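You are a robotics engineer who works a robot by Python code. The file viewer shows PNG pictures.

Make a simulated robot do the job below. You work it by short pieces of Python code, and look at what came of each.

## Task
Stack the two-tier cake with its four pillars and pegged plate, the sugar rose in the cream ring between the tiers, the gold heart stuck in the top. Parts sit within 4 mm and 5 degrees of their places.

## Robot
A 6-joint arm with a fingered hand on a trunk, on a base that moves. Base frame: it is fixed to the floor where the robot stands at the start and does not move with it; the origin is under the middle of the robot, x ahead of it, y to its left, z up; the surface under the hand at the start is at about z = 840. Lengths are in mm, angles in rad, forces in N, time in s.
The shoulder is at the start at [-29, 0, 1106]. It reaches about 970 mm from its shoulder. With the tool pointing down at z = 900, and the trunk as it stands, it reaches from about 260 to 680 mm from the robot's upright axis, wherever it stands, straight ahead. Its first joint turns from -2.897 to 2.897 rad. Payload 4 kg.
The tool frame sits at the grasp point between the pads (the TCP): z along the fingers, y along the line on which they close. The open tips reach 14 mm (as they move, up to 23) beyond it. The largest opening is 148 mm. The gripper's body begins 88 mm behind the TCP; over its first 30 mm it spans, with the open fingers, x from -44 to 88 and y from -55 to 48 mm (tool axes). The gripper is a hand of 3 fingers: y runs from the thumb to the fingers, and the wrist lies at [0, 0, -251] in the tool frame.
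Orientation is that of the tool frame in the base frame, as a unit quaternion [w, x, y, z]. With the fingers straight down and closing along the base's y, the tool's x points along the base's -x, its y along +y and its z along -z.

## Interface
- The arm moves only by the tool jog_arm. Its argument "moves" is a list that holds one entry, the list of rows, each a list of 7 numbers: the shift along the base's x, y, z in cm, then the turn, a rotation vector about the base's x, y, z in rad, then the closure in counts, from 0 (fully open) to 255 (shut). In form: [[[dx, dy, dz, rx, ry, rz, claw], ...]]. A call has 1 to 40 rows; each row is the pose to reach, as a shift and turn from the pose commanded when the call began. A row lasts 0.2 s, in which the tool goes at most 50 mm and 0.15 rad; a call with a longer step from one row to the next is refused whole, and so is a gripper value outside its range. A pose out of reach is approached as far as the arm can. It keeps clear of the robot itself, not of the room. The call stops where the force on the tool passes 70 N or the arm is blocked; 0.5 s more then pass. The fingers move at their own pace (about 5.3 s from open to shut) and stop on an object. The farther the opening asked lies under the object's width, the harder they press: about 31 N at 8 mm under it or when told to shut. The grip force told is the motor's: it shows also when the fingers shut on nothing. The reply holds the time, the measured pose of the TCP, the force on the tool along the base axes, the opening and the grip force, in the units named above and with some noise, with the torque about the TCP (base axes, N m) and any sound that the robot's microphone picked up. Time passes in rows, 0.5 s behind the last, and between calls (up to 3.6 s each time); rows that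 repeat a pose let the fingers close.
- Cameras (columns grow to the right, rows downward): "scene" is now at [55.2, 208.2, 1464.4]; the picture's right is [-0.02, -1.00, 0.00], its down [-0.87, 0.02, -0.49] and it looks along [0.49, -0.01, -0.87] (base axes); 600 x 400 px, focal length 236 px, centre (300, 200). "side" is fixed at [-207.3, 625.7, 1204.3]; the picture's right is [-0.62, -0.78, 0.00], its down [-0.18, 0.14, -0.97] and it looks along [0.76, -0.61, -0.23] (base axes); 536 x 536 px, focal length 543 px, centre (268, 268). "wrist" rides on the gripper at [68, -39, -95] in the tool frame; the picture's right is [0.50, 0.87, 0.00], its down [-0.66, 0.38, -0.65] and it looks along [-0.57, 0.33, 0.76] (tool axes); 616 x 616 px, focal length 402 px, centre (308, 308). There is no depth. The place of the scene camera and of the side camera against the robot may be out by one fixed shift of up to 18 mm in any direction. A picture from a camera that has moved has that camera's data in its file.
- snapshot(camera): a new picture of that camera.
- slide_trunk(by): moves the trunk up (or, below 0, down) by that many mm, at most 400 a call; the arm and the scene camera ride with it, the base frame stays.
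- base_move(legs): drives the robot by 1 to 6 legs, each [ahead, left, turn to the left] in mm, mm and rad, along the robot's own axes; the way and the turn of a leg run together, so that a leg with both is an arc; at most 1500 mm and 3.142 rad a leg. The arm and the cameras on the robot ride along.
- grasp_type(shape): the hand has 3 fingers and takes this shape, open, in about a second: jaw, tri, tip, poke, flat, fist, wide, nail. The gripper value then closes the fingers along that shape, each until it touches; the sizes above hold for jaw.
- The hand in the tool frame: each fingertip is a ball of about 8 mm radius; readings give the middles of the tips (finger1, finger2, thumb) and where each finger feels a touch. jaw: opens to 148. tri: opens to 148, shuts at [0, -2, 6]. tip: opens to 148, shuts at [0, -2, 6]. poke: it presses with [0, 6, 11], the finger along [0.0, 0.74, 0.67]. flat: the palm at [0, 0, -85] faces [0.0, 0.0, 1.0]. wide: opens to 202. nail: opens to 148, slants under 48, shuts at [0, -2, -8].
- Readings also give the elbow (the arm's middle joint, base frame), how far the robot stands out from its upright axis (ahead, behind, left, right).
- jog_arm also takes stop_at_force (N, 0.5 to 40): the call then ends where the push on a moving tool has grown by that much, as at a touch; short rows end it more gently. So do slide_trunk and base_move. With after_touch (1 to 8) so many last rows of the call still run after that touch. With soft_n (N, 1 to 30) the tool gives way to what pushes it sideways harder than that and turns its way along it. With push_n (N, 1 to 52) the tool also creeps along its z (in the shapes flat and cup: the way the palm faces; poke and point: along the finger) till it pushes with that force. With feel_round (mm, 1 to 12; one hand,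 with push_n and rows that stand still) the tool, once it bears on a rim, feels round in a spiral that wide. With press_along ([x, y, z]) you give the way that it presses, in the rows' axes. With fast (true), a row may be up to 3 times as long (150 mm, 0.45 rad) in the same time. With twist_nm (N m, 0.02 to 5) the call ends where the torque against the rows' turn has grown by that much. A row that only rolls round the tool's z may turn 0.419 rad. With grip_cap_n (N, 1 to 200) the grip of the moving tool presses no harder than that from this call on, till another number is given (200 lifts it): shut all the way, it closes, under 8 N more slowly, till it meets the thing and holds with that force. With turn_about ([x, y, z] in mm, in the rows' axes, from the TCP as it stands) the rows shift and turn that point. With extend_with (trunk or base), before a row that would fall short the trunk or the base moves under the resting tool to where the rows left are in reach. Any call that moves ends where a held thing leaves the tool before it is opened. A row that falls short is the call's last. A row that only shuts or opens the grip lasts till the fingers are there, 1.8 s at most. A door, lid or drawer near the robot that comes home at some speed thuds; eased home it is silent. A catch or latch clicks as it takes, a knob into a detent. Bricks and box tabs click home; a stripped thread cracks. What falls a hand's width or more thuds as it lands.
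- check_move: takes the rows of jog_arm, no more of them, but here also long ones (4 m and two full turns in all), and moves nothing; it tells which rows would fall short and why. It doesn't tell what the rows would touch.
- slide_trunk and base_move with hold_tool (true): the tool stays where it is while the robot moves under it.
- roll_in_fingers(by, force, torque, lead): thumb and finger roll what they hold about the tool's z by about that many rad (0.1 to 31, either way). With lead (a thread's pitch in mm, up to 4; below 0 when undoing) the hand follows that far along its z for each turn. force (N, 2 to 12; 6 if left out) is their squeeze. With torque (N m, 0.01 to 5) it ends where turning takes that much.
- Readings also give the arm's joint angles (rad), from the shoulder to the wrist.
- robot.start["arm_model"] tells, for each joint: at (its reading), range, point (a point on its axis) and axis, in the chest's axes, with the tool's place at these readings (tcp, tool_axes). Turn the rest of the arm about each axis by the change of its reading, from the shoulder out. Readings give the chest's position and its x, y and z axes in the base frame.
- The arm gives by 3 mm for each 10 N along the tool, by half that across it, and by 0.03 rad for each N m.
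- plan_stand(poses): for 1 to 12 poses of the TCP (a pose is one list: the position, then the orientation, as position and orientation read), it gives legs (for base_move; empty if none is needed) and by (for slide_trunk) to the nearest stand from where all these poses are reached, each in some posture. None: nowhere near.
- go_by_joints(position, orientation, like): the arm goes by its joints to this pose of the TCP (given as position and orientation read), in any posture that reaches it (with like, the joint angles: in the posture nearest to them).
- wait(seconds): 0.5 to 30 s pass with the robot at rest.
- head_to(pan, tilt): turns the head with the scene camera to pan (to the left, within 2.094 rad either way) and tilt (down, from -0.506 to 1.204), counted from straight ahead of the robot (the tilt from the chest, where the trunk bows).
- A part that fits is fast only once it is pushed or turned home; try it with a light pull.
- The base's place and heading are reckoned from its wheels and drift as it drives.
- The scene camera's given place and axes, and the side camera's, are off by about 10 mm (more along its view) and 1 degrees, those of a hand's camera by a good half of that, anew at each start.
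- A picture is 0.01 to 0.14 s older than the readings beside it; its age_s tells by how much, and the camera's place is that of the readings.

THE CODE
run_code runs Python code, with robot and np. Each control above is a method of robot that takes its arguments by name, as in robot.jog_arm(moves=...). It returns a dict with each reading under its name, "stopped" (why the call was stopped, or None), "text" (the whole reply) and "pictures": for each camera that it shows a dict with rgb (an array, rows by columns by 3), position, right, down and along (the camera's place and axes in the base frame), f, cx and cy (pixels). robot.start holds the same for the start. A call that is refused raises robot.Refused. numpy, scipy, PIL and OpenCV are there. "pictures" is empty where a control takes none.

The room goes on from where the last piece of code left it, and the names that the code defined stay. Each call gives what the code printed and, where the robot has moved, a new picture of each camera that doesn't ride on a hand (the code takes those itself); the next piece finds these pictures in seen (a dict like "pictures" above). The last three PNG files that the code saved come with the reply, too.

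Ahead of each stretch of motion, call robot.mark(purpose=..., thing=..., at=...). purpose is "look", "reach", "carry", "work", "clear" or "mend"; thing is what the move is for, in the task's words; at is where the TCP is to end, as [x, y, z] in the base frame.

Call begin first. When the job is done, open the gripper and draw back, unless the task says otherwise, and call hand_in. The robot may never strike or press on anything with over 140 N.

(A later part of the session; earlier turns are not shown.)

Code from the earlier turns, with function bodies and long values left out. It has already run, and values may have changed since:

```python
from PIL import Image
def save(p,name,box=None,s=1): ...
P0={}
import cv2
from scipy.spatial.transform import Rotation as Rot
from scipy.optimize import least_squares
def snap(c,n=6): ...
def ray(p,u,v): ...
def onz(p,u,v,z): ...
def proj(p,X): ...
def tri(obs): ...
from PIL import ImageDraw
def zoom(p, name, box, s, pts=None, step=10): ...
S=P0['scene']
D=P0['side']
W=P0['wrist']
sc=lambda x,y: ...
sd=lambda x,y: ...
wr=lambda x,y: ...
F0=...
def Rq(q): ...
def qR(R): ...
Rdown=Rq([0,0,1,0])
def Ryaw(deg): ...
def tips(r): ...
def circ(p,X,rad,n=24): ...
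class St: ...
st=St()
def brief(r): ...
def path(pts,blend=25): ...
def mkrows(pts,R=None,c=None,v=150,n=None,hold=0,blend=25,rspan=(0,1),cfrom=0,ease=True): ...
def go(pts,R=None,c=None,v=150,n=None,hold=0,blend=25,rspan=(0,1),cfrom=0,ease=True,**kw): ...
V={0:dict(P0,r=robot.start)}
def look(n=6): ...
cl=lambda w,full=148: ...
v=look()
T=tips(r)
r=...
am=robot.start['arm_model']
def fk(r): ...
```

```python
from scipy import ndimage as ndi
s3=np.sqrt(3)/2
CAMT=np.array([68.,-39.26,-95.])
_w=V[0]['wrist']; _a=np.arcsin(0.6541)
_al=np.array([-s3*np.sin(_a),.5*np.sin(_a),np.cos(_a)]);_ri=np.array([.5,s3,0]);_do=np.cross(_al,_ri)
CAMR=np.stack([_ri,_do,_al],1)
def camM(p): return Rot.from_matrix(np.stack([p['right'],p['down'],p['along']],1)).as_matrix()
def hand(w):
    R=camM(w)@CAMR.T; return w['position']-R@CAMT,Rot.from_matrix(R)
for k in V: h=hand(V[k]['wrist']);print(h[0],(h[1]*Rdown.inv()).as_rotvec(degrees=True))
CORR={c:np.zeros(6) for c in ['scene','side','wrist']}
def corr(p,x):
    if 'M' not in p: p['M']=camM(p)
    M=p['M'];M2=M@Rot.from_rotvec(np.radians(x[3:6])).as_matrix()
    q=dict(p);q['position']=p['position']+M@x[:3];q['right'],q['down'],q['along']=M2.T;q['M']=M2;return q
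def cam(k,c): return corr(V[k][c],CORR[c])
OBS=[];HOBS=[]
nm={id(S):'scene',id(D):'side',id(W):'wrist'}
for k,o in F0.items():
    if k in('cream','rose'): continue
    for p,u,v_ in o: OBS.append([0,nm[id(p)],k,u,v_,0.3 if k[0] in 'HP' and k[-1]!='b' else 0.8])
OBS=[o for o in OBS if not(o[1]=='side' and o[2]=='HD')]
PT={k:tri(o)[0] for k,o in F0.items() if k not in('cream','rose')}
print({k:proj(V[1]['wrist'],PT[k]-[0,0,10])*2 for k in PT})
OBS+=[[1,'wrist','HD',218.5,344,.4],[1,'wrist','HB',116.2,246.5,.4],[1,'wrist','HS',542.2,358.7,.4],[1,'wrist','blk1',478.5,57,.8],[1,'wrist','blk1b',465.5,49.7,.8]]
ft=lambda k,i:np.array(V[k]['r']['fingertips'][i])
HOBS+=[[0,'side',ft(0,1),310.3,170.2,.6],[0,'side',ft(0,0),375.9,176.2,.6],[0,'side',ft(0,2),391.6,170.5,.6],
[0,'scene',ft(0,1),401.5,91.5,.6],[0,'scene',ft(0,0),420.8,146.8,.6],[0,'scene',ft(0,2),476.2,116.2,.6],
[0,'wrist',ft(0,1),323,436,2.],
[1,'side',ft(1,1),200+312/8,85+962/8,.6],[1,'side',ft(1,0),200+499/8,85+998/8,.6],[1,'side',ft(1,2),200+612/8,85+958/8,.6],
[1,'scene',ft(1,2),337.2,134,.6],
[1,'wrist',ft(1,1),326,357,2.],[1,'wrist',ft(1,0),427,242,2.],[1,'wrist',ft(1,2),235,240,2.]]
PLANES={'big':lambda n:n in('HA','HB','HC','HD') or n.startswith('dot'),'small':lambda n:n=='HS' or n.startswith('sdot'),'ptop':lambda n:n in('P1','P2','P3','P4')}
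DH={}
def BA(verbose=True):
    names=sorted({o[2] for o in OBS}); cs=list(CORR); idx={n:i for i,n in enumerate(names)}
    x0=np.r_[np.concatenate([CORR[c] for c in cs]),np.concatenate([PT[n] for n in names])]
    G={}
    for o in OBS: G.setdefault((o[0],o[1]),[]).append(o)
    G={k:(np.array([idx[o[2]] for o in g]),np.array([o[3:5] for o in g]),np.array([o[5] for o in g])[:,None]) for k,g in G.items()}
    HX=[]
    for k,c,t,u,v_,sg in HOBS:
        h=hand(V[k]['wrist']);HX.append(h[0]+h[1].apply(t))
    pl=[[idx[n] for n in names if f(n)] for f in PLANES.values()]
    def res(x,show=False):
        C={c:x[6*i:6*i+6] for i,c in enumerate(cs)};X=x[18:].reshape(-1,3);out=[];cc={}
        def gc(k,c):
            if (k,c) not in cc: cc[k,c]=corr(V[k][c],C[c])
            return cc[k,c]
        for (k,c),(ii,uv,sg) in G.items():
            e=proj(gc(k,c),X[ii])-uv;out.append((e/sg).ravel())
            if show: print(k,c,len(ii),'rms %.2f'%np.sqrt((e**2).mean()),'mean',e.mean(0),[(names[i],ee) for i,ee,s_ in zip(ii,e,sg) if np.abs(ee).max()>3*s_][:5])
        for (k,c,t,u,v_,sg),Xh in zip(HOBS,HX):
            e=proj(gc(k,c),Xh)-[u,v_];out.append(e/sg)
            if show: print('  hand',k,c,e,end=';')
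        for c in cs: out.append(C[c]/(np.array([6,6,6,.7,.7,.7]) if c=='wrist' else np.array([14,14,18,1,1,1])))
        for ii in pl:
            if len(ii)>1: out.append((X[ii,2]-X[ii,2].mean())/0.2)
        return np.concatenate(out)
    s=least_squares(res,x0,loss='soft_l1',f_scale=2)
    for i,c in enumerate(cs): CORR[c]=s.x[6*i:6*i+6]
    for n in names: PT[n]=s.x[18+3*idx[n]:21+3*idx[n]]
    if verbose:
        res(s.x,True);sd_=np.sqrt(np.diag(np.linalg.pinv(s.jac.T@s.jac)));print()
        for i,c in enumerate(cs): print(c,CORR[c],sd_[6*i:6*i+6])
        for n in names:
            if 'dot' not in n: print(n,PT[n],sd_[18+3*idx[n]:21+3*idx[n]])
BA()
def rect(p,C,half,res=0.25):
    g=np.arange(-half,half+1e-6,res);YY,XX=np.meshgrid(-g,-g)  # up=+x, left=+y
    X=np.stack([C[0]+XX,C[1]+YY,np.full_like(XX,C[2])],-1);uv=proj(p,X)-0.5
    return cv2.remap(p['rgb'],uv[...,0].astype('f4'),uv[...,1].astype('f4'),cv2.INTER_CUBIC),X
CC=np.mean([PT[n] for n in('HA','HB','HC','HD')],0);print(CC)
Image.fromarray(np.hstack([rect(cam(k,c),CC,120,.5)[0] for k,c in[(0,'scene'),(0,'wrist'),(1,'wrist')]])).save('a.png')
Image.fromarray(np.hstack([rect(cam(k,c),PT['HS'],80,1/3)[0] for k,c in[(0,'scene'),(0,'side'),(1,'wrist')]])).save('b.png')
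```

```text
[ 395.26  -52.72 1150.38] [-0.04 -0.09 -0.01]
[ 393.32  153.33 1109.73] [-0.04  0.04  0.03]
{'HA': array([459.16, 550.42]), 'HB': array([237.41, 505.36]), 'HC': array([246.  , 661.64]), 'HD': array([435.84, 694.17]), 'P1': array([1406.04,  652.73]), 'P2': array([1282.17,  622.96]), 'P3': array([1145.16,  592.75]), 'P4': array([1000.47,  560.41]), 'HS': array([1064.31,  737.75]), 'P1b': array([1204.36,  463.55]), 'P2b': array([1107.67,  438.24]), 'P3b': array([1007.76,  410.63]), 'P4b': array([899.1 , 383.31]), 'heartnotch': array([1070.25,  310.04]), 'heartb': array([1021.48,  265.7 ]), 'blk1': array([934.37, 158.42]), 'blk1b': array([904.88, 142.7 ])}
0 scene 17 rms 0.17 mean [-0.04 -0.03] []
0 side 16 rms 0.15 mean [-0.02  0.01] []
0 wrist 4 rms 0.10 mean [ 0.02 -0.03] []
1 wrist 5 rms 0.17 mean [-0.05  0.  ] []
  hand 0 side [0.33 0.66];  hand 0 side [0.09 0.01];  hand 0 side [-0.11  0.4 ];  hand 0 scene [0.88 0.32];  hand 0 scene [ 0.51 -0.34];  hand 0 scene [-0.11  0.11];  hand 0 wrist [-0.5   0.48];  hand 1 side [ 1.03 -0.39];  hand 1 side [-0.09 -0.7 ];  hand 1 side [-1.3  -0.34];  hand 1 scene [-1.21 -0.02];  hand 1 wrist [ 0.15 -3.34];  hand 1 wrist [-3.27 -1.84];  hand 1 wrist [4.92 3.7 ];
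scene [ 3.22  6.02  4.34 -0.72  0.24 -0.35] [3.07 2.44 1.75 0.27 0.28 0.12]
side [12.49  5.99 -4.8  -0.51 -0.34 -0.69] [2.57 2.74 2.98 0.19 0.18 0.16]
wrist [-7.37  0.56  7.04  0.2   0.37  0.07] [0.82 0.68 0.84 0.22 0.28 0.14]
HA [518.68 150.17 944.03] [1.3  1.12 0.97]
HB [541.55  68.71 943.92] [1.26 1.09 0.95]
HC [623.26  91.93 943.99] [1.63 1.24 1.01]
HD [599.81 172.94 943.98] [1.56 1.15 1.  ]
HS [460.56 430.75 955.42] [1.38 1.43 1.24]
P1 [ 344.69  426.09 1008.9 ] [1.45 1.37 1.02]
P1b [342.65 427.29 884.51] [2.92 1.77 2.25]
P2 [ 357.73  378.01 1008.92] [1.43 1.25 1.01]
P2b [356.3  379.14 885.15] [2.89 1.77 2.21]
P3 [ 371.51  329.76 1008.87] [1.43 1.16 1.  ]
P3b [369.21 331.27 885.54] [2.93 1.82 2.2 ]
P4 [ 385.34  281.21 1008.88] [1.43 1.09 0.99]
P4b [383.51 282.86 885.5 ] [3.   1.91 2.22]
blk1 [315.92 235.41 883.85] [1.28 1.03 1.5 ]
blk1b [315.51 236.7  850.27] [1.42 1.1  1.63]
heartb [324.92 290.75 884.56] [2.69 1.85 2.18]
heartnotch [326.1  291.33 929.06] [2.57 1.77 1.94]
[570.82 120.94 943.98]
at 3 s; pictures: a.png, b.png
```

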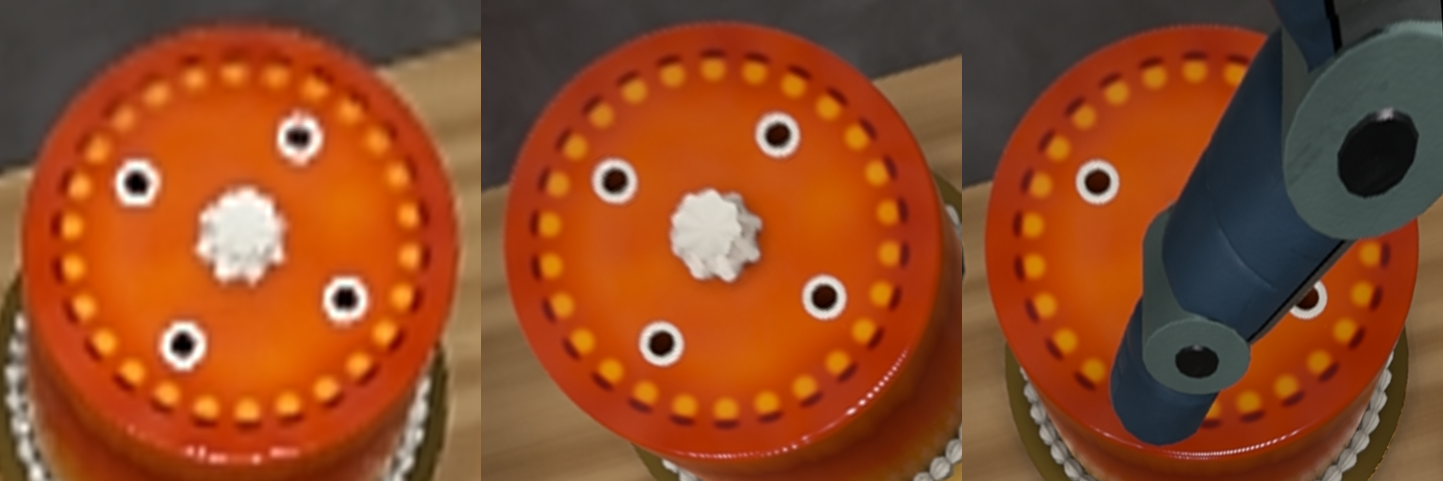

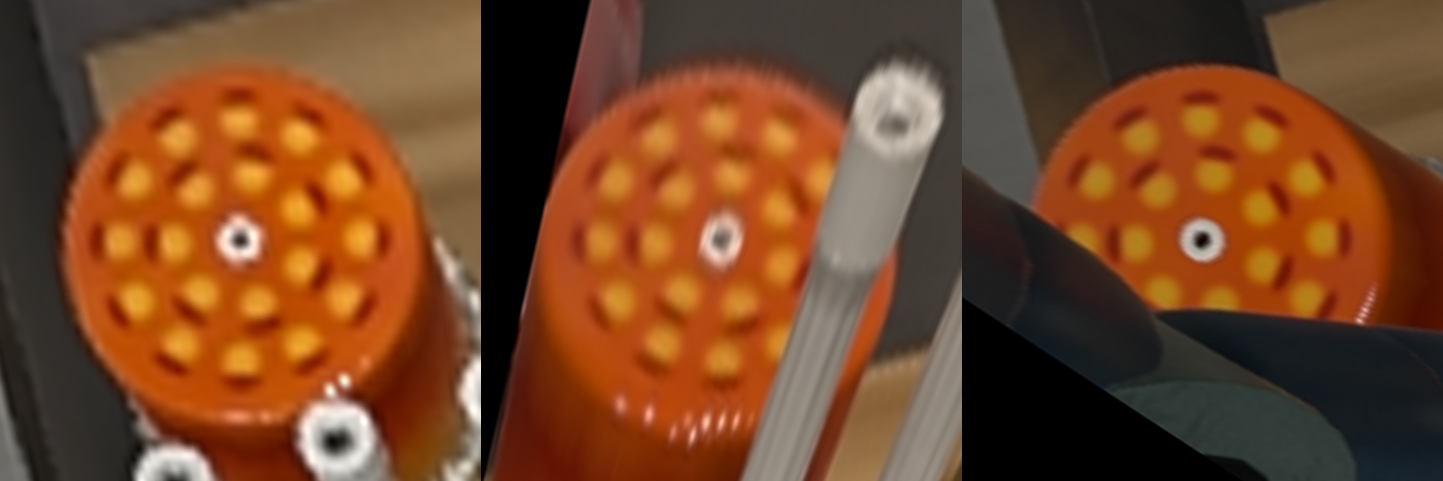

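```python
def prof(p,C,hw,z0,z1,s=6,name=None,ax=(0,0,1.),step=10,gain=1):
    # rectify onto the plane through C holding axis ax and facing the camera; heights relative to C[2] along ax
    C=np.array(C,float);ax=np.array(ax,float);d=C-p['position'];a=np.cross(d,ax);a/=np.linalg.norm(a)
    A,Z=np.meshgrid(np.arange(-hw*s,hw*s+1)/s,np.arange(z1*s,z0*s-1,-1)/s)
    X=C+A[...,None]*a+(Z[...,None]-C[2])*ax;uv=proj(p,X)-.5
    raw=cv2.remap(p['rgb'],uv[...,0].astype('f4'),uv[...,1].astype('f4'),cv2.INTER_CUBIC)
    im=Image.fromarray(np.clip(raw*float(gain),0,255).astype('u1'));dr=ImageDraw.Draw(im)
    for z in range(-(-int(z0)//step)*step,int(z1)+1,step): dr.line([(0,(z1-z)*s),(10,(z1-z)*s)],fill=(0,255,255));dr.text((12,(z1-z)*s-5),str(z),fill=(0,255,255));dr.point([(hw*s,(z1-z)*s),(hw*s,(z1-z)*s+1),(hw*s+1,(z1-z)*s),(hw*s-1,(z1-z)*s),(hw*s,(z1-z)*s-1)],fill=(0,255,0))
    for x in range(-(hw//10)*10,hw+1,10): dr.line([((x+hw)*s,0),((x+hw)*s,10)],fill=(0,255,255))
    if name: im.save(name)
    prof.a=a;prof.raw=raw
    return np.array(im)
Dc=cam(0,'side');Sc=cam(0,'scene')
Image.fromarray(np.hstack([prof(Dc,PT[n],22,870,1020,7) for n in['P1','P2','P3','P4']])).save('a.png')
ROSE=tri([(Sc,180+343/7,95+860/7),(Dc,747/5,265+660/5)])[0];print(ROSE)
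Image.fromarray(np.hstack([prof(Dc,ROSE,30,870,950,10),prof(Dc,PT['heartb'],30,870,950,10)])).save('b.png')
prof(Dc,PT['HS'],85,835,980,7,'c.png',gain=1.4)
```

```text
[298.76 376.56 913.96]
at 3 s; pictures: a.png, b.png, c.png
```

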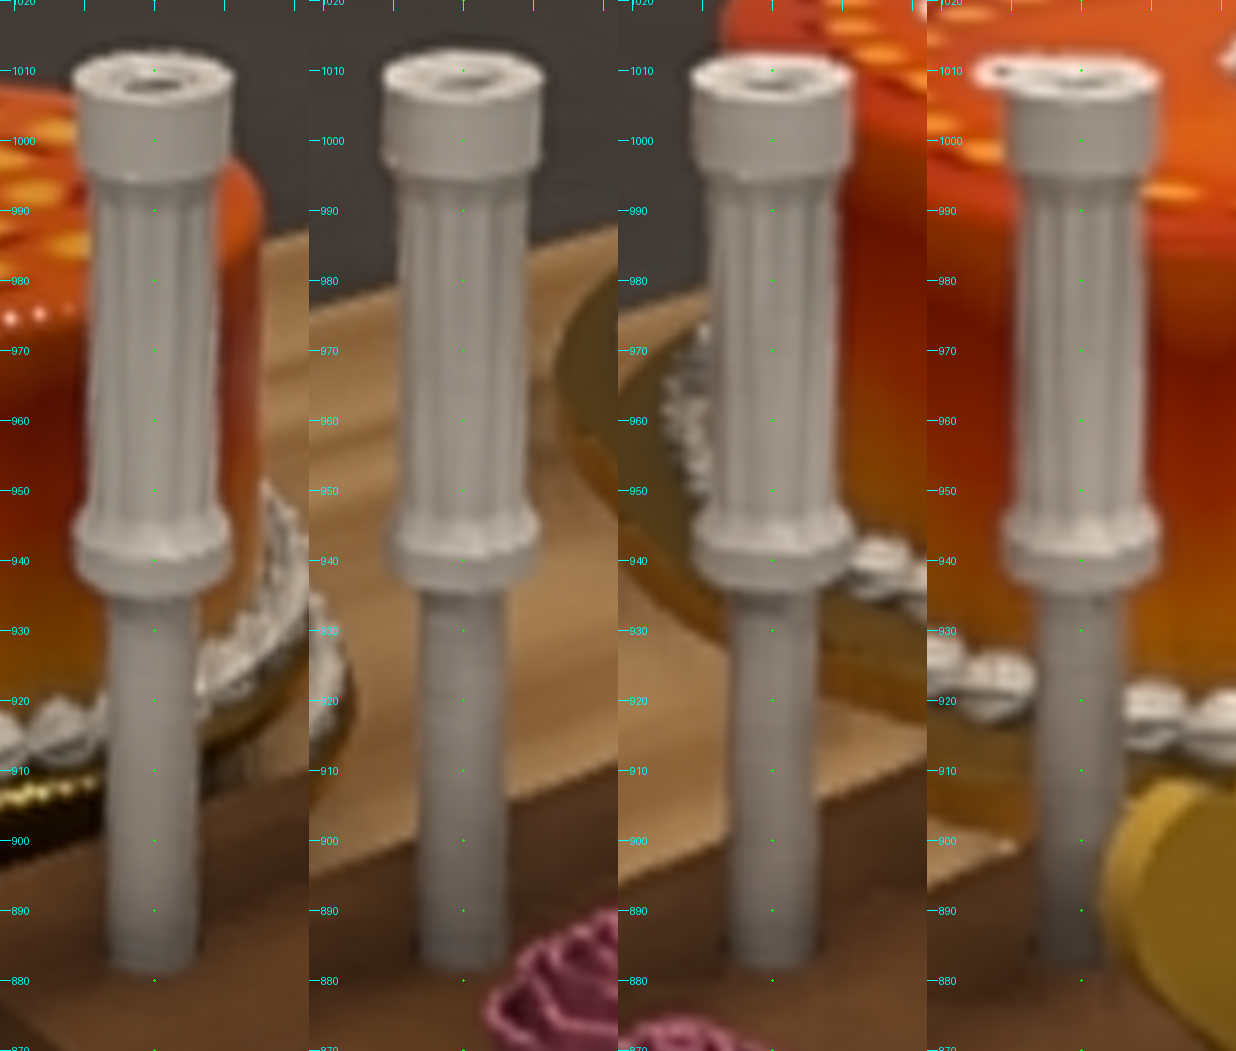

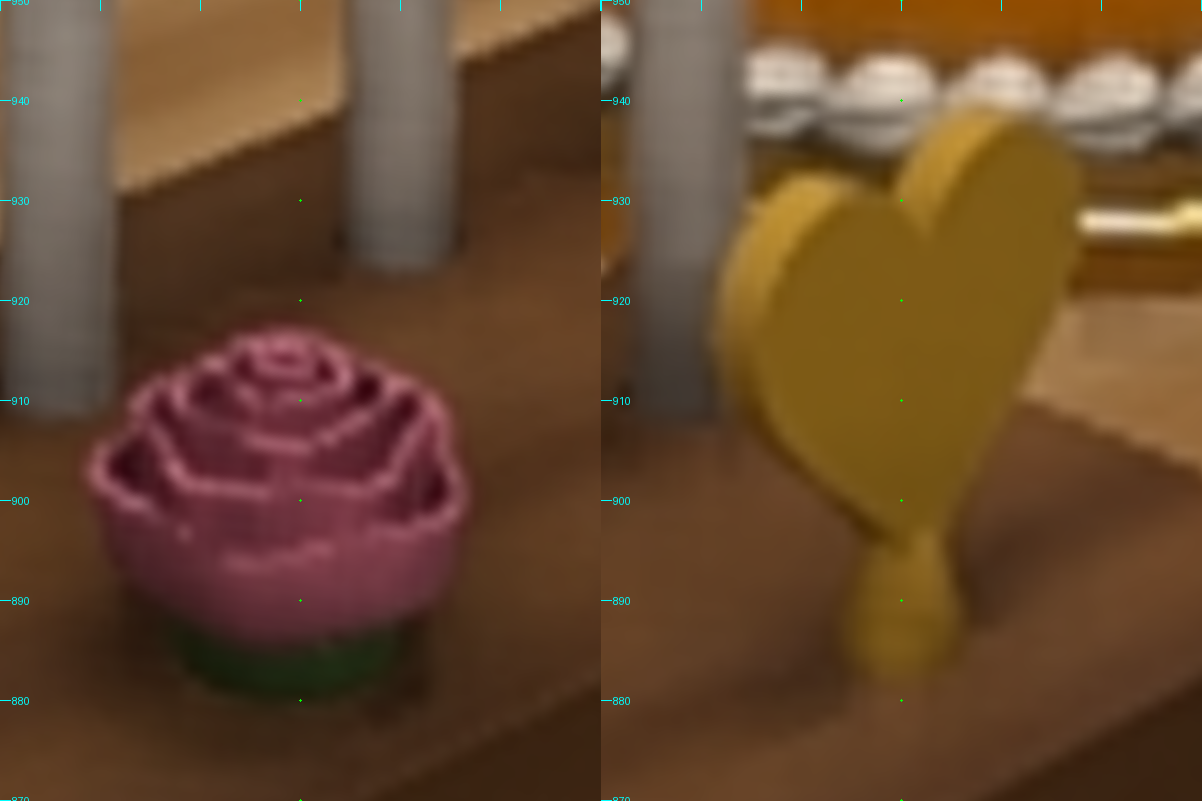

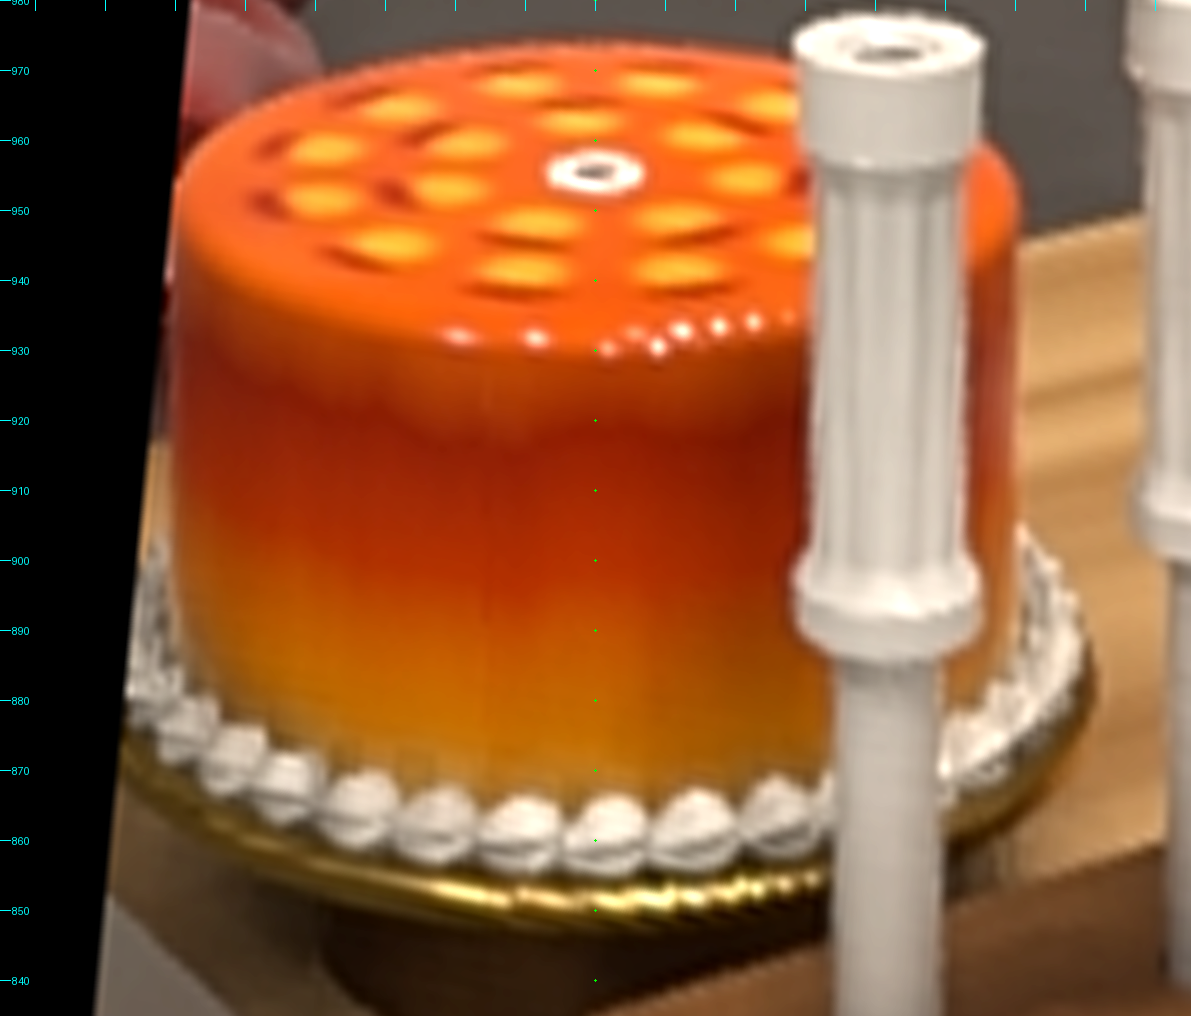

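```python
st.off=hand(V[1]['wrist'])[0]-st.p
def goh(pts,*a,**kw): return go(np.array(pts,float)-st.off,*a,**kw)
def look(n=6,upd=True):
    k=max(V)+1; V[k]={c:snap(c,n) for c in ['scene','side','wrist']}; V[k]['r']=st.r
    h=hand(V[k]['wrist']); print('view',k,'hand',h[0],(h[1]*Rdown.inv()).as_euler('zxy',degrees=True),'hand-cmd',h[0]-st.p,'hand-reading(tool)',h[1].inv().apply(h[0]-st.r['position']))
    if upd: st.off=h[0]-st.p
    st.h=h; return k
robot.mark(purpose='reach',thing='pillar',at=[344,425,975])
r=goh([[350,400,1090],[344.7,426,1045]],R=Ryaw(-35),n=11,hold=1,blend=60)
k=look()
w=cam(k,'wrist');T=st.h[0]+st.h[1].apply(r['fingertips'])
zoom(w,'c.png',(0,0,616,616),2,np.vstack([circ(w,t,8) for t in T]+[proj(w,PT[n]) for n in PT]),50)
for c,nme,h in[('side','a.png',75),('scene','b.png',55)]:
    p=cam(k,c);u,v_=proj(p,st.h[0]+[0,0,20]).astype(int);zoom(p,nme,(u-h,v_-h,u+h,v_+h),7 if c=='side' else 10,np.vstack([circ(p,t,8) for t in T]));print(c,u-h,v_-h)
```

```text
t 5.5 pos [344.4, 425.1, 1046.8] rot [  0.     0.   -35.02] F [0.3, -0.3, 0.0] T [0.0, -0.03, 0.02] w 44.4 gf 0.0 stop None 
   tips [[26.1, 14.2, 6.2], [-25.8, 14.7, 5.7], [0.2, -29.4, 5.4]] chest [-57.6, 0.5, 1110.2] [-0.3, 0.5, 0.002] {"joints allow a turn about the tool's z of": [2.967, -2.967]}
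view 2 hand [ 345.34  424.47 1045.54] [-35.01  -0.16  -0.01] hand-cmd [0.96 1.79 0.27] hand-reading(tool) [-1.13  0.03  1.26]
side 8 188
scene 133 111
at 5 s; pictures: scene, side, c.png, a.png, b.png
```

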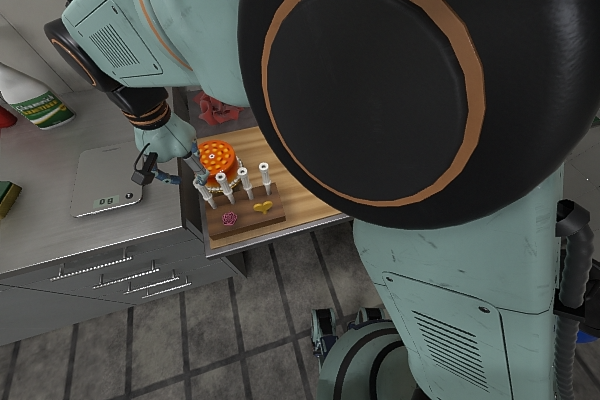

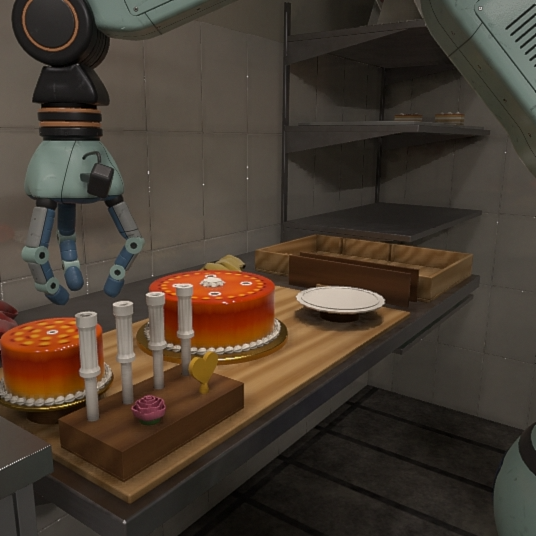

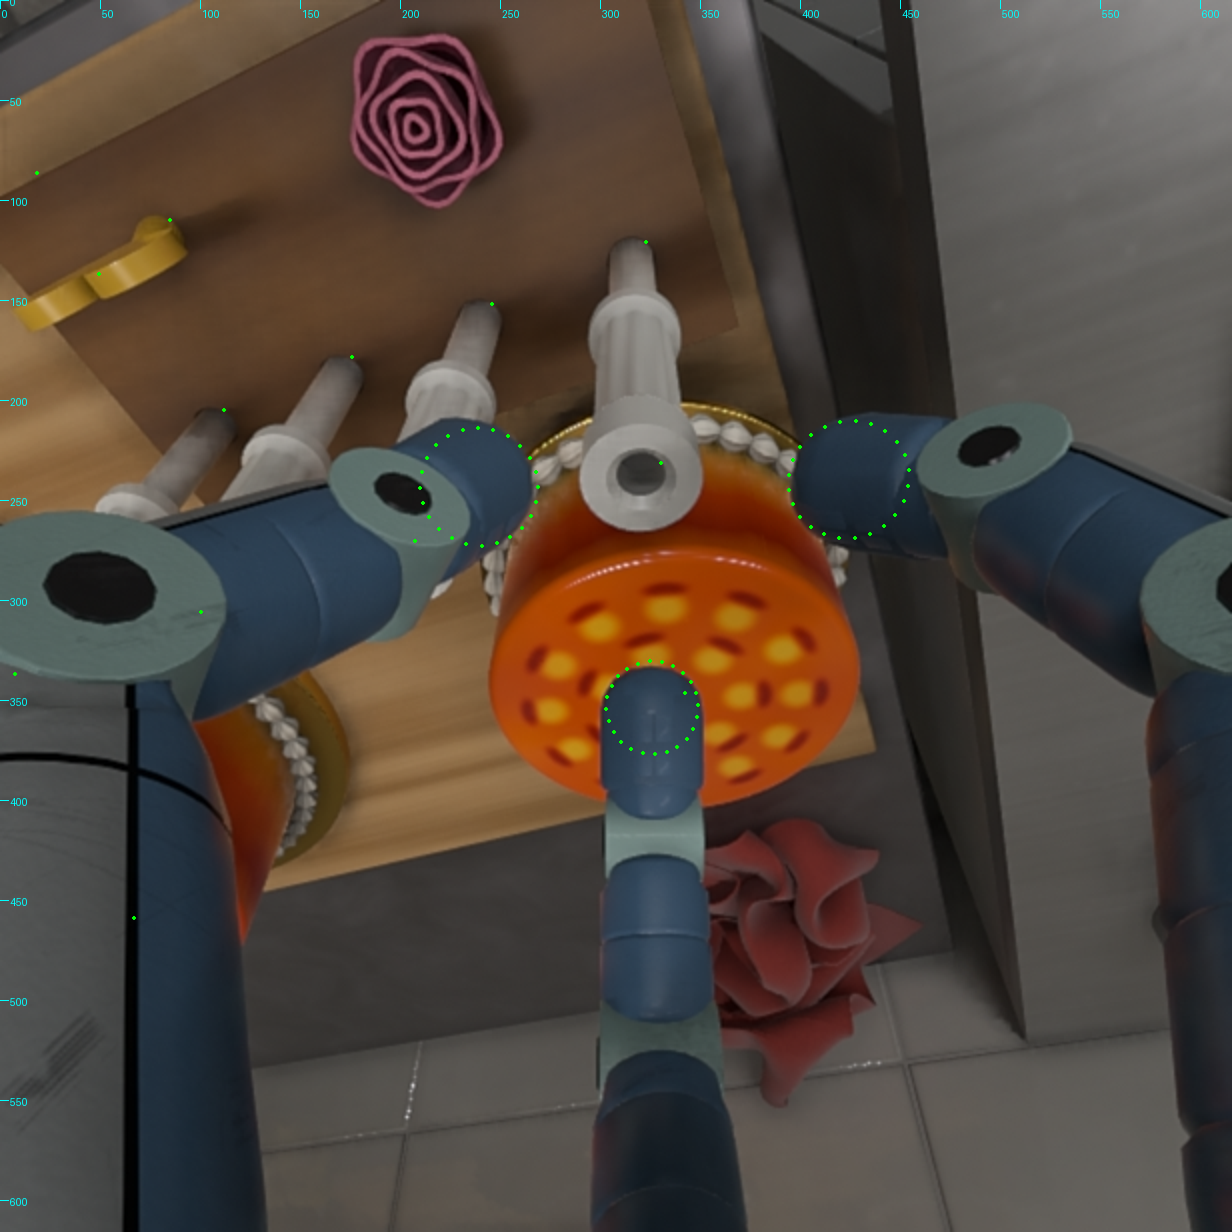

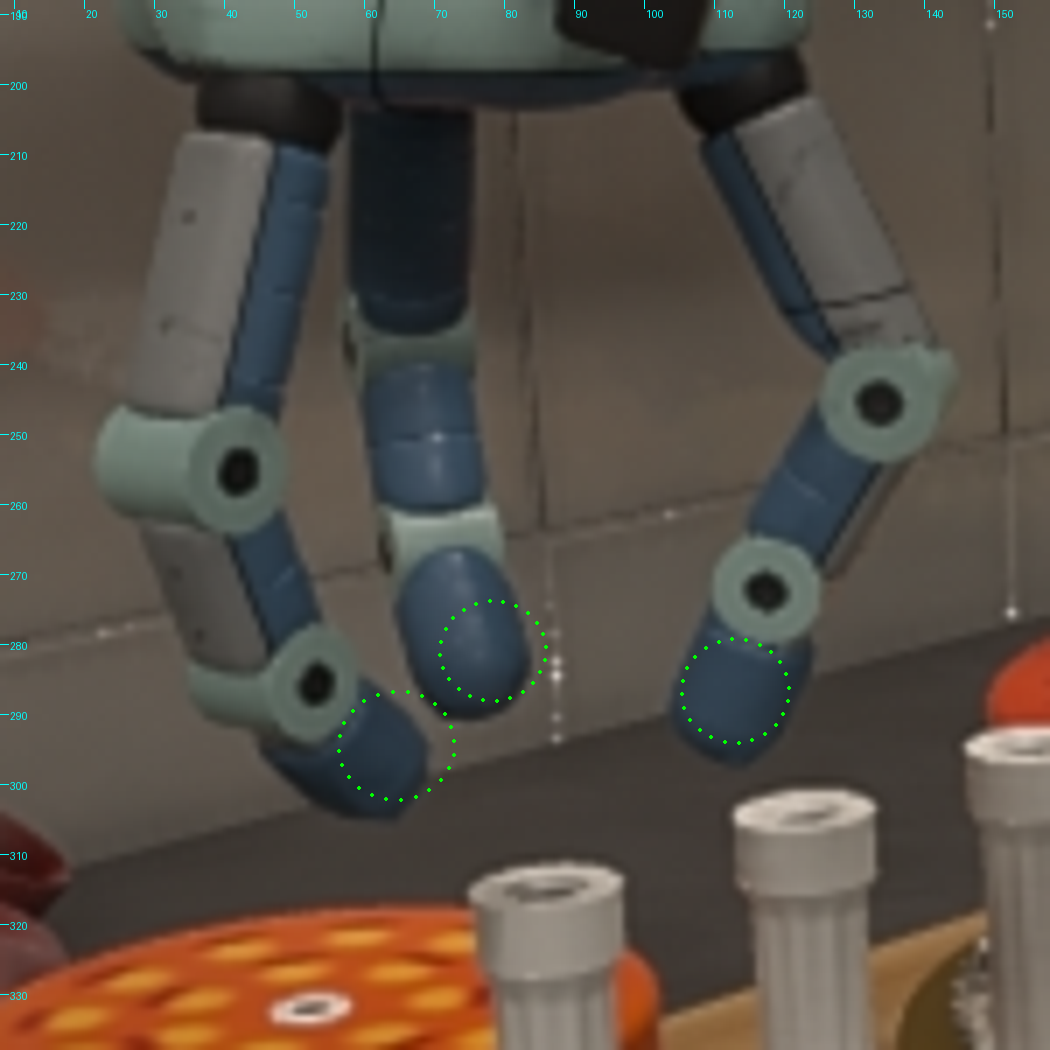

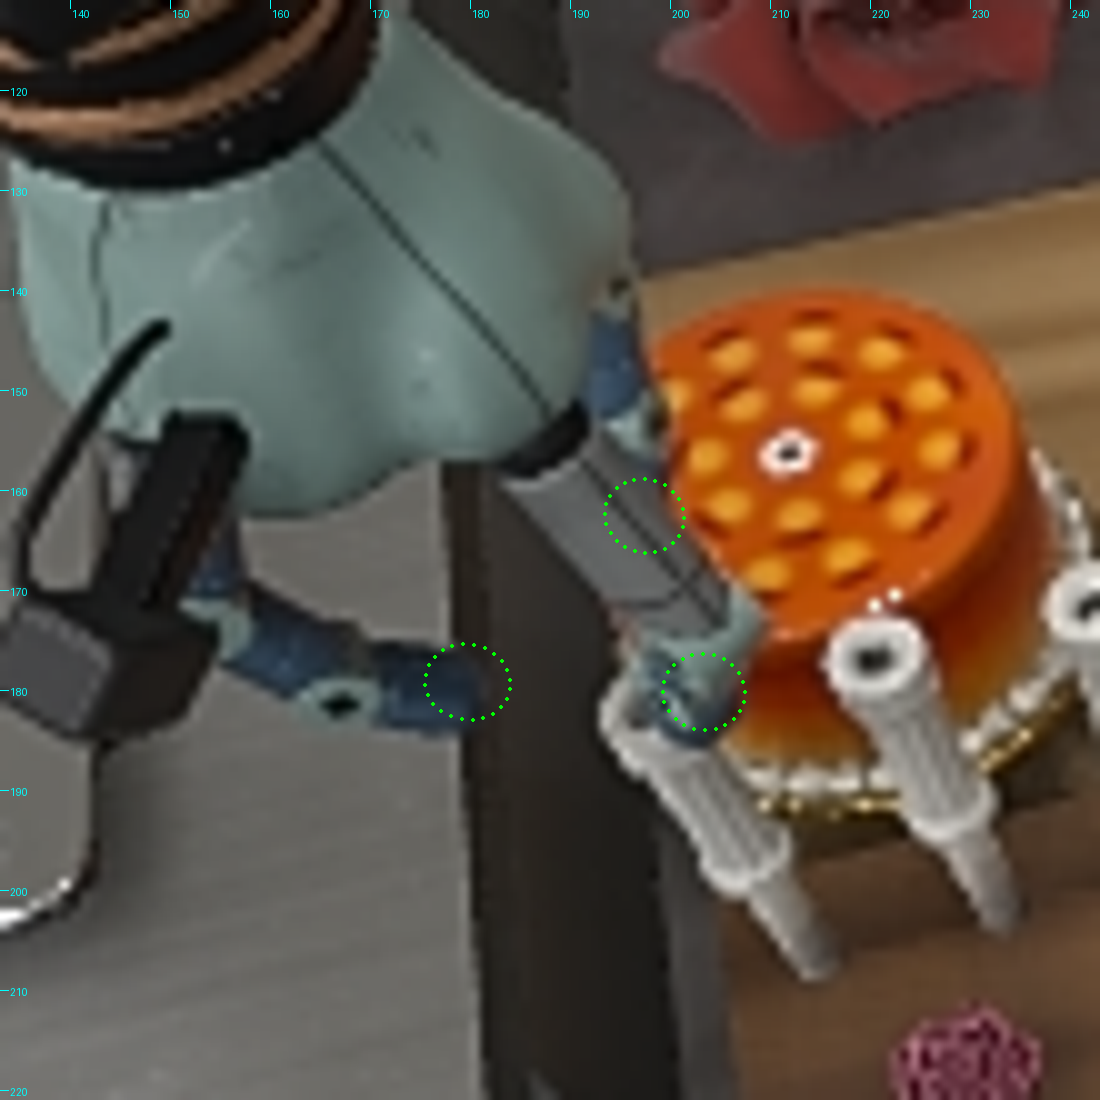

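```python
def dotfind(p,X,rad=6.5):
    X=np.array(X,float)
    for it in range(4):
        im,G=rect(p,X,rad,.5);im=im.astype(float);m=np.linalg.norm(G-X,axis=-1)<rad
        if (im[m][:,0]<1.25*im[m][:,2]+40).any(): return None
        g=im[...,1]/im[...,0];lo,hi=np.percentile(g[m],25),g[m].max()
        if hi-lo<.12: return None
        wt=np.clip(g-(lo+.45*(hi-lo)),0,None)*m;X=(G*wt[...,None]).sum((0,1))/wt.sum()
    return X
def ringfind(p,X,R=11.5):
    X=np.array(X,float)
    for it in range(3):
        im,G=rect(p,X,R+4,.25);im=im.astype(float);d=np.linalg.norm(G-X,axis=-1)
        b=im[...,2];th=(np.percentile(b[d<R+4],92)+np.percentile(b[d<R+4],15))/2
        m=ndi.binary_fill_holes((b>th)&(d<R+4));X=G[m].mean(0)
    return X,np.sqrt(m.sum()/np.pi)*.25
def seed(p,C,half,rmin,rmax,pre):
    im,G=rect(p,C,half,.5);im=im.astype(float);g=ndi.gaussian_filter((im[...,1]-im[...,2])/(im[...,0]+1),4);d=np.linalg.norm(G-C,axis=-1)
    pk=(g==ndi.maximum_filter(g,21))&(d>rmin)&(d<rmax)&(g>.33)
    for i,X in enumerate(G[pk]): PT[pre+str(i)]=X
    print(pre,pk.sum())
seed(cam(0,'wrist'),CC,100,80,92,'dot');seed(cam(0,'scene'),PT['HS'],60,16,46,'sdot')
def adddots(k,c,pre=('dot','sdot'),shift=(0,0,0),sg=.3):
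    p=cam(k,c);n=0
    for nme in list(PT):
        if nme.startswith(pre):
            if (PT[nme]-p['position'])@p['along']<20: continue
            X=dotfind(p,PT[nme]+shift)
            if X is not None and np.linalg.norm(X-PT[nme]-shift)<4: OBS.append([k,c,nme,*proj(p,X),sg]);n+=1
    print(k,c,n)
adddots(0,'scene',sg=.2);adddots(0,'wrist');adddots(1,'wrist');adddots(0,'side',('sdot',));adddots(2,'wrist',('sdot',),(2,-4,0))
OBS+=[[2,'wrist','P1',320.5,237.5,.5],[2,'wrist','brd1',437.5,375,.7],[0,'scene','brd1',180+118/7,95+309/7,.5],[2,'wrist','rose',208,64.5,.7],[0,'scene','rose',180+343/7,95+860/7,.7],[0,'side','rose',747/5,265+660/5,.7],
[0,'wrist','brd2',78.5,335.5,.7],[0,'scene','brd2',392.8,98,.5],[2,'wrist','heartnotch',45,141.5,1],[1,'wrist','heartnotch',550,134,1]]
PT['brd1']=onz(Sc,196.9,139.1,850);PT['brd2']=onz(Sc,392.8,98,850);PT['rose']=ROSE
OBS=[o for o in OBS if not(o[2][0]=='P' and o[2][-1]=='b')]
HOBS+=[[2,'side',ft(2,1),8+470/7,188+660/7,.8],[2,'side',ft(2,0),8+372/7,188+760/7,.8],[2,'side',ft(2,2),8+732/7,188+706/7,.8],[2,'scene',ft(2,0),177,180,.6]]
PIN={'Td':np.array([10,-42,-12.]),'Tk':np.array([11,-58,-40.]),'1d':np.array([42,13,-12.]),'1k':np.array([55,18,-40.]),'2d':np.array([-32,30,-12.]),'2k':np.array([-45,38,-40.])}
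POBS=[[2,'wrist','Td',201.5,246.5,.5],[2,'wrist','Tk',49.5,293,.7],[2,'wrist','1d',494,222.5,.5],
[2,'side','Tk',8+879/7,188+403/7,.2],[2,'side','Td',8+765/7,188+591/7,.2],[2,'side','1d',8+316/7,188+684/7,.2],
[1,'side','Tk',200+757/8,85+682/8,.2],[1,'side','Td',200+675/8,85+848/8,.2],[1,'scene','Td',343.2,129.7,.2],[2,'scene','1d',166.9,181.4,.2]]
PLANES={'big':lambda n:n in('HA','HB','HC','HD'),'bd':lambda n:n.startswith('dot'),'small':lambda n:n.startswith('sdot'),'ptop':lambda n:n in('P1','P2','P3','P4')}
DH={}
def dh_apply(p,h,d):
    Q=Rot.from_rotvec(np.radians(d[3:])).as_matrix();q=dict(p);q['position']=h[0]+d[:3]+Q@(p['position']-h[0]);q['M']=Q@p['M'];q['right'],q['down'],q['along']=q['M'].T;return q
def cam(k,c):
    p=corr(V[k][c],CORR[c])
    return dh_apply(p,hand(V[k]['wrist']),DH[k]) if c=='wrist' and k in DH else p
def thand(k):
    h=hand(V[k]['wrist']);d=DH.get(k,np.zeros(6));return h[0]+d[:3],Rot.from_rotvec(np.radians(d[3:]))*h[1]
def BA(verbose=True,sgh=(2,.15)):
    names=sorted({o[2] for o in OBS}); cs=list(CORR); idx={n:i for i,n in enumerate(names)}
    ks=sorted({o[0] for o in OBS+HOBS+POBS});pn=sorted({o[2] for o in POBS});H={k:hand(V[k]['wrist']) for k in ks}
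    x0=np.concatenate([CORR[c] for c in cs]+[DH.get(k,np.zeros(6)) for k in ks]+[PIN[n] for n in pn]+[PT[n] for n in names])
    o1=18+6*len(ks);o2=o1+3*len(pn)
    G={}
    for o in OBS: G.setdefault((o[0],o[1]),[]).append(o)
    G={k:(np.array([idx[o[2]] for o in g]),np.array([o[3:5] for o in g]),np.array([o[5] for o in g])[:,None]) for k,g in G.items()}
    pl=[[idx[n] for n in names if f(n)] for f in PLANES.values()]
    def res(x,show=False):
        C={c:x[6*i:6*i+6] for i,c in enumerate(cs)};Dh={k:x[18+6*i:24+6*i] for i,k in enumerate(ks)};Pn=dict(zip(pn,x[o1:o2].reshape(-1,3)));X=x[o2:].reshape(-1,3);out=[];cc={}
        TH={k:(H[k][0]+Dh[k][:3],(Rot.from_rotvec(np.radians(Dh[k][3:]))*H[k][1]).as_matrix()) for k in ks}
        def gc(k,c):
            if (k,c) not in cc:
                p=corr(V[k][c],C[c]);cc[k,c]=dh_apply(p,H[k],Dh[k]) if c=='wrist' else p
            return cc[k,c]
        for (k,c),(ii,uv,sg) in G.items():
            e=proj(gc(k,c),X[ii])-uv;out.append((e/sg).ravel())
            if show: print(k,c,len(ii),'rms %.2f'%np.sqrt((e**2).mean()),[(names[i],ee) for i,ee,s_ in zip(ii,e,sg) if np.abs(ee).max()>3*s_][:5])
        for (k,c,t,u,v_,sg) in HOBS+POBS:
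            e=proj(gc(k,c),TH[k][0]+TH[k][1]@(Pn[t] if isinstance(t,str) else t))-[u,v_];out.append(e/sg)
            if show and np.abs(e).max()>1.5*sg: print('  hand',k,c,t,e)
        for c in cs: out.append(C[c]/(np.array([6,6,6,.7,.7,.7]) if c=='wrist' else np.array([14,14,18,1,1,1])))
        for k in ks: out.append(Dh[k]/np.repeat(sgh,3))
        for ii in pl:
            if len(ii)>1: out.append((X[ii,2]-X[ii,2].mean())/0.2)
        return np.concatenate(out)
    s=least_squares(res,x0,loss='soft_l1',f_scale=2,max_nfev=25)
    for i,c in enumerate(cs): CORR[c]=s.x[6*i:6*i+6]
    for i,k in enumerate(ks): DH[k]=s.x[18+6*i:24+6*i]
    for i,n in enumerate(pn): PIN[n]=s.x[o1+3*i:o1+3*i+3]
    for n in names: PT[n]=s.x[o2+3*idx[n]:o2+3+3*idx[n]]
    if verbose:
        res(s.x,True);sd_=np.sqrt(np.diag(np.linalg.pinv(s.jac.T@s.jac)))
        for i,c in enumerate(cs): print(c,CORR[c],sd_[6*i:6*i+6])
        for k in ks: print('view',k,'dh',DH[k],'true',thand(k)[0],'true-reading',thand(k)[0]-V[k]['r']['position'],'true-fk',thand(k)[0]-fk(V[k]['r'])[0])
        for n in pn: print(n,PIN[n],end=' ')
        print()
        for n in names:
            if 'dot' not in n: print(n,PT[n],end='; ')
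        print()
BA()
```

```text
dot 26
sdot 18
0 scene 36
0 wrist 26
1 wrist 25
0 side 10
2 wrist 9
0 scene 52 rms 0.16 []
0 side 23 rms 0.25 []
0 wrist 31 rms 0.06 []
1 wrist 31 rms 0.13 []
2 wrist 13 rms 0.21 []
  hand 1 side [  0.2 -29.4   5.4] [-0.95 -0.26]
  hand 1 wrist [26.1 14.2  6.2] [-3.56 -1.85]
  hand 1 wrist [  0.2 -29.4   5.4] [3.72 3.83]
  hand 2 side [  0.2 -29.4   5.4] [-1.75 -0.31]
scene [ 2.92  6.15 12.54 -0.39  0.41 -0.32] [2.07 1.69 2.38 0.14 0.15 0.19]
side [10.71  4.98  8.63 -0.45 -0.21 -0.6 ] [3.01 2.03 3.46 0.13 0.21 0.13]
wrist [-6.55  0.49  7.51  0.21  0.08  0.06] [0.51 0.42 0.68 0.14 0.17 0.18]
view 0 dh [ 0.26  2.46 -0.24 -0.03  0.01 -0.07] true [ 395.51  -50.26 1150.14] true-reading [ 0.51  4.64 -0.16] true-fk [-0.9   3.2  -1.17]
view 1 dh [ 0.07 -0.76  0.2   0.09 -0.14 -0.06] true [ 393.39  152.56 1109.92] true-reading [ 0.29  3.46 -2.28] true-fk [-0.98  0.74 -0.94]
view 2 dh [-0.22 -1.12  0.35  0.04  0.1   0.09] true [ 345.12  423.35 1045.89] true-reading [ 0.72 -1.75 -0.91] true-fk [-0.71 -1.73  0.09]
1d [43.1  15.31 -9.9 ] Td [  7.76 -38.84 -13.99] Tk [  8.32 -57.02 -42.41] 
HA [517.98 148.52 946.67]; HB [540.34  67.91 946.6 ]; HC [621.33  90.77 946.64]; HD [598.41 170.8  946.61]; HS [460.71 425.27 958.32]; P1 [ 345.72  421.29 1010.86]; P2 [ 359.15  373.69 1010.84]; P3 [ 372.64  326.21 1010.79]; P4 [ 386.21  278.43 1010.81]; blk1 [317.68 233.2  887.68]; blk1b [317.42 234.4  854.6 ]; brd1 [623.17 534.83 850.34]; brd2 [ 823.14 -170.93  850.8 ]; heartb [327.58 287.61 888.09]; heartnotch [327.47 287.61 931.11]; rose [303.51 372.95 916.83];
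at 5 s; pictures: none, as the robot has not moved
```

```python
def proj(p,X):
    X=np.asarray(X,float)-p['position']
    z=X@p['along'];a=(X@p['right'])/z;b=(X@p['down'])/z;g=p['f']*(1+p.get('k1',0)*(a*a+b*b))
    return np.stack([p['cx']+g*a,p['cy']+g*b],-1)
def ray(p,u,v):
    a0=a=(u-p['cx'])/p['f'];b0=b=(v-p['cy'])/p['f']
    for i in range(8): g=1+p.get('k1',0)*(a*a+b*b);a=a0/g;b=b0/g
    d=p['right']*a+p['down']*b+p['along']
    return np.array(p['position'],float),d/np.linalg.norm(d)
def corr(p,x):
    if 'M' not in p: p['M']=camM(p)
    M=p['M'];M2=M@Rot.from_rotvec(np.radians(x[3:6])).as_matrix()
    q=dict(p);q['position']=p['position']+M@x[:3];q['right'],q['down'],q['along']=M2.T;q['M']=M2;q['f']=p['f']*(1+x[6]/100);q['k1']=x[7]/100;return q
for c in CORR: CORR[c]=np.r_[CORR[c][:6],0,0]
def BA(verbose=True,sgh=(2,.15),sgi=(1,3),sgs=None):
    names=sorted({o[2] for o in OBS}); cs=list(CORR); idx={n:i for i,n in enumerate(names)}
    ks=sorted({o[0] for o in OBS+HOBS+POBS});pn=sorted({o[2] for o in POBS});H={k:hand(V[k]['wrist']) for k in ks}
    x0=np.concatenate([CORR[c] for c in cs]+[DH.get(k,np.zeros(6)) for k in ks]+[PIN[n] for n in pn]+[PT[n] for n in names])
    o1=24+6*len(ks);o2=o1+3*len(pn)
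    G={}
    for o in OBS: G.setdefault((o[0],o[1]),[]).append(o)
    G={k:(np.array([idx[o[2]] for o in g]),np.array([o[3:5] for o in g]),np.array([o[5] for o in g])[:,None]) for k,g in G.items()}
    pl=[[idx[n] for n in names if f(n)] for f in PLANES.values()]
    def res(x,show=False):
        C={c:x[8*i:8*i+8] for i,c in enumerate(cs)};Dh={k:x[24+6*i:30+6*i] for i,k in enumerate(ks)};Pn=dict(zip(pn,x[o1:o2].reshape(-1,3)));X=x[o2:].reshape(-1,3);out=[];cc={}
        TH={k:(H[k][0]+Dh[k][:3],(Rot.from_rotvec(np.radians(Dh[k][3:]))*H[k][1]).as_matrix()) for k in ks}
        def gc(k,c):
            if (k,c) not in cc:
                p=corr(V[k][c],C[c]);cc[k,c]=dh_apply(p,H[k],Dh[k]) if c=='wrist' else p
            return cc[k,c]
        for (k,c),(ii,uv,sg) in G.items():
            e=proj(gc(k,c),X[ii])-uv;out.append((e/sg).ravel())
            if show: print(k,c,len(ii),'rms %.2f'%np.sqrt((e**2).mean()),[(names[i],ee) for i,ee,s_ in zip(ii,e,sg) if np.abs(ee).max()>3*s_][:5])
        for (k,c,t,u,v_,sg) in HOBS+POBS:
            e=proj(gc(k,c),TH[k][0]+TH[k][1]@(Pn[t] if isinstance(t,str) else t))-[u,v_];out.append(e/sg)
            if show and np.abs(e).max()>1.5*sg: print('  hand',k,c,t,e)
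        for c in cs: out.append(C[c]/np.r_[[6,6,6,.7,.7,.7] if c=='wrist' else [14,14,18,1,1,1],sgi])
        for k in ks: out.append(Dh[k]/np.repeat(sgh,3))
        for ii in pl:
            if len(ii)>1: out.append((X[ii,2]-X[ii,2].mean())/0.2)
        if sgs: out.append(np.array([np.linalg.norm(X[idx[a]]-X[idx[b]])-L for a,b,L in[('HA','HC',120),('HB','HD',120),('P1','P4',150)]])/sgs)
        return np.concatenate(out)
    s=least_squares(res,x0,loss='soft_l1',f_scale=2,max_nfev=25)
    for i,c in enumerate(cs): CORR[c]=s.x[8*i:8*i+8]
    for i,k in enumerate(ks): DH[k]=s.x[24+6*i:30+6*i]
    for i,n in enumerate(pn): PIN[n]=s.x[o1+3*i:o1+3*i+3]
    for n in names: PT[n]=s.x[o2+3*idx[n]:o2+3+3*idx[n]]
    print('cost',s.cost,s.nfev,s.status)
    if verbose:
        res(s.x,True);sd_=np.sqrt(np.diag(np.linalg.pinv(s.jac.T@s.jac)))
        for i,c in enumerate(cs): print(c,CORR[c],sd_[8*i:8*i+8])
        for k in ks: print('view',k,'dh',DH[k],'true',thand(k)[0],'true-reading',thand(k)[0]-V[k]['r']['position'],'true-fk',thand(k)[0]-fk(V[k]['r'])[0])
        for n in pn: print(n,PIN[n],end=' ')
        print()
        for n in names:
            if 'dot' not in n: print(n,PT[n],end='; ')
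        print()
BA()
BA(sgs=.2)
```

```text
cost 33.108420494403475 4 2
0 scene 52 rms 0.16 []
0 side 23 rms 0.23 []
0 wrist 31 rms 0.06 []
1 wrist 31 rms 0.12 []
2 wrist 13 rms 0.22 []
  hand 1 side [  0.2 -29.4   5.4] [-0.95 -0.24]
  hand 1 wrist [26.1 14.2  6.2] [-3.44 -1.9 ]
  hand 1 wrist [  0.2 -29.4   5.4] [3.53 3.8 ]
  hand 2 side [  0.2 -29.4   5.4] [-1.67 -0.35]
scene [ 2.95  7.57  7.57 -0.22  0.39 -0.31  1.01  0.3 ] [2.17 1.98 4.22 0.18 0.17 0.19 0.65 0.69]
side [11.29  5.1   6.68 -0.45 -0.26 -0.57  0.05  1.68] [3.12 2.06 5.69 0.13 0.22 0.13 0.62 1.57]
wrist [-6.5   0.34  7.29  0.15  0.07  0.06  0.36 -0.14] [0.51 0.44 0.83 0.15 0.17 0.18 0.36 0.6 ]
view 0 dh [ 0.14  2.5  -0.26 -0.    0.02 -0.04] true [ 395.39  -50.22 1150.12] true-reading [ 0.39  4.68 -0.18] true-fk [-1.02  3.24 -1.19]
view 1 dh [ 0.13 -0.83  0.23  0.09 -0.11 -0.04] true [ 393.45  152.5  1109.95] true-reading [ 0.35  3.4  -2.25] true-fk [-0.91  0.67 -0.91]
view 2 dh [-0.09 -1.09  0.3  -0.01  0.07  0.04] true [ 345.25  423.38 1045.84] true-reading [ 0.85 -1.72 -0.96] true-fk [-0.58 -1.7   0.04]
1d [43.13 15.24 -9.96] Td [  7.85 -38.81 -14.02] Tk [  8.49 -57.01 -42.47] 
HA [518.23 148.73 946.61]; HB [540.54  68.25 946.55]; HC [621.42  91.14 946.59]; HD [598.55 171.02 946.55]; HS [461.15 425.09 958.2 ]; P1 [ 346.01  421.3  1010.71]; P2 [ 359.43  373.78 1010.7 ]; P3 [ 372.93  326.31 1010.65]; P4 [ 386.5   278.51 1010.66]; blk1 [318.14 233.33 887.33]; blk1b [317.94 234.54 854.24]; brd1 [623.96 534.13 850.06]; brd2 [ 824.67 -170.03  849.37]; heartb [328.17 287.49 887.56]; heartnotch [327.86 287.6  930.94]; rose [304.03 372.86 916.39]; 
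cost 37.120079288309725 10 2
0 scene 52 rms 0.16 []
0 side 23 rms 0.24 []
0 wrist 31 rms 0.08 []
1 wrist 31 rms 0.12 []
2 wrist 13 rms 0.22 []
  hand 1 side [-25.8  14.7   5.7] [ 1.06 -0.33]
  hand 1 side [  0.2 -29.4   5.4] [-1.1  -0.26]
  hand 1 scene [  0.2 -29.4   5.4] [-0.98  0.18]
  hand 1 wrist [-25.8  14.7   5.7] [ 0.09 -3.35]
  hand 1 wrist [26.1 14.2  6.2] [-4.14 -1.37]
  hand 1 wrist [  0.2 -29.4   5.4] [4.67 4.32]
  hand 2 side [  0.2 -29.4   5.4] [-1.98 -0.37]
scene [ 3.06  8.62  4.38 -0.22  0.37 -0.3   0.73  0.41] [2.15 1.95 3.93 0.18 0.17 0.19 0.63 0.68]
side [11.62  5.62  0.96 -0.46 -0.26 -0.54 -0.11  1.6 ] [3.13 2.03 5.07 0.13 0.22 0.13 0.61 1.57]
wrist [-6.59  0.34  6.36  0.12  0.05  0.07  0.18 -0.08] [0.53 0.44 0.75 0.15 0.17 0.18 0.34 0.6 ]
view 0 dh [ 0.22  0.21  0.1  -0.04 -0.02 -0.09] true [ 395.48  -52.51 1150.48] true-reading [0.48 2.39 0.18] true-fk [-0.93  0.95 -0.83]
view 1 dh [ 0.37 -1.19  0.26  0.1  -0.13 -0.03] true [ 393.68  152.14 1109.99] true-reading [ 0.58  3.04 -2.21] true-fk [-0.68  0.31 -0.88]
view 2 dh [-0.32  1.2  -0.12  0.03  0.08  0.08] true [ 345.03  425.67 1045.42] true-reading [ 0.63  0.57 -1.38] true-fk [-0.8   0.59 -0.38]
1d [ 43.48  15.33 -10.05] Td [  7.89 -39.22 -14.16] Tk [  8.56 -57.57 -42.86] 
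HA [519.93 148.34 944.89]; HB [542.49  66.81 944.84]; HC [624.72  89.98 944.82]; HD [601.69 171.09 944.74]; HS [462.1  427.46 956.97]; P1 [ 345.81  423.54 1009.93]; P2 [ 359.4   375.57 1009.9 ]; P3 [ 373.02  327.66 1009.84]; P4 [ 386.86  279.29 1009.84]; blk1 [317.76 233.77 885.18]; blk1b [317.56 235.   851.76]; brd1 [626.77 537.89 847.75]; brd2 [ 831.81 -174.91  845.43]; heartb [327.84 288.55 885.54]; heartnotch [327.53 288.52 929.32]; rose [303.4  374.67 914.75];
at 5 s; pictures: none, as the robot has not moved
```

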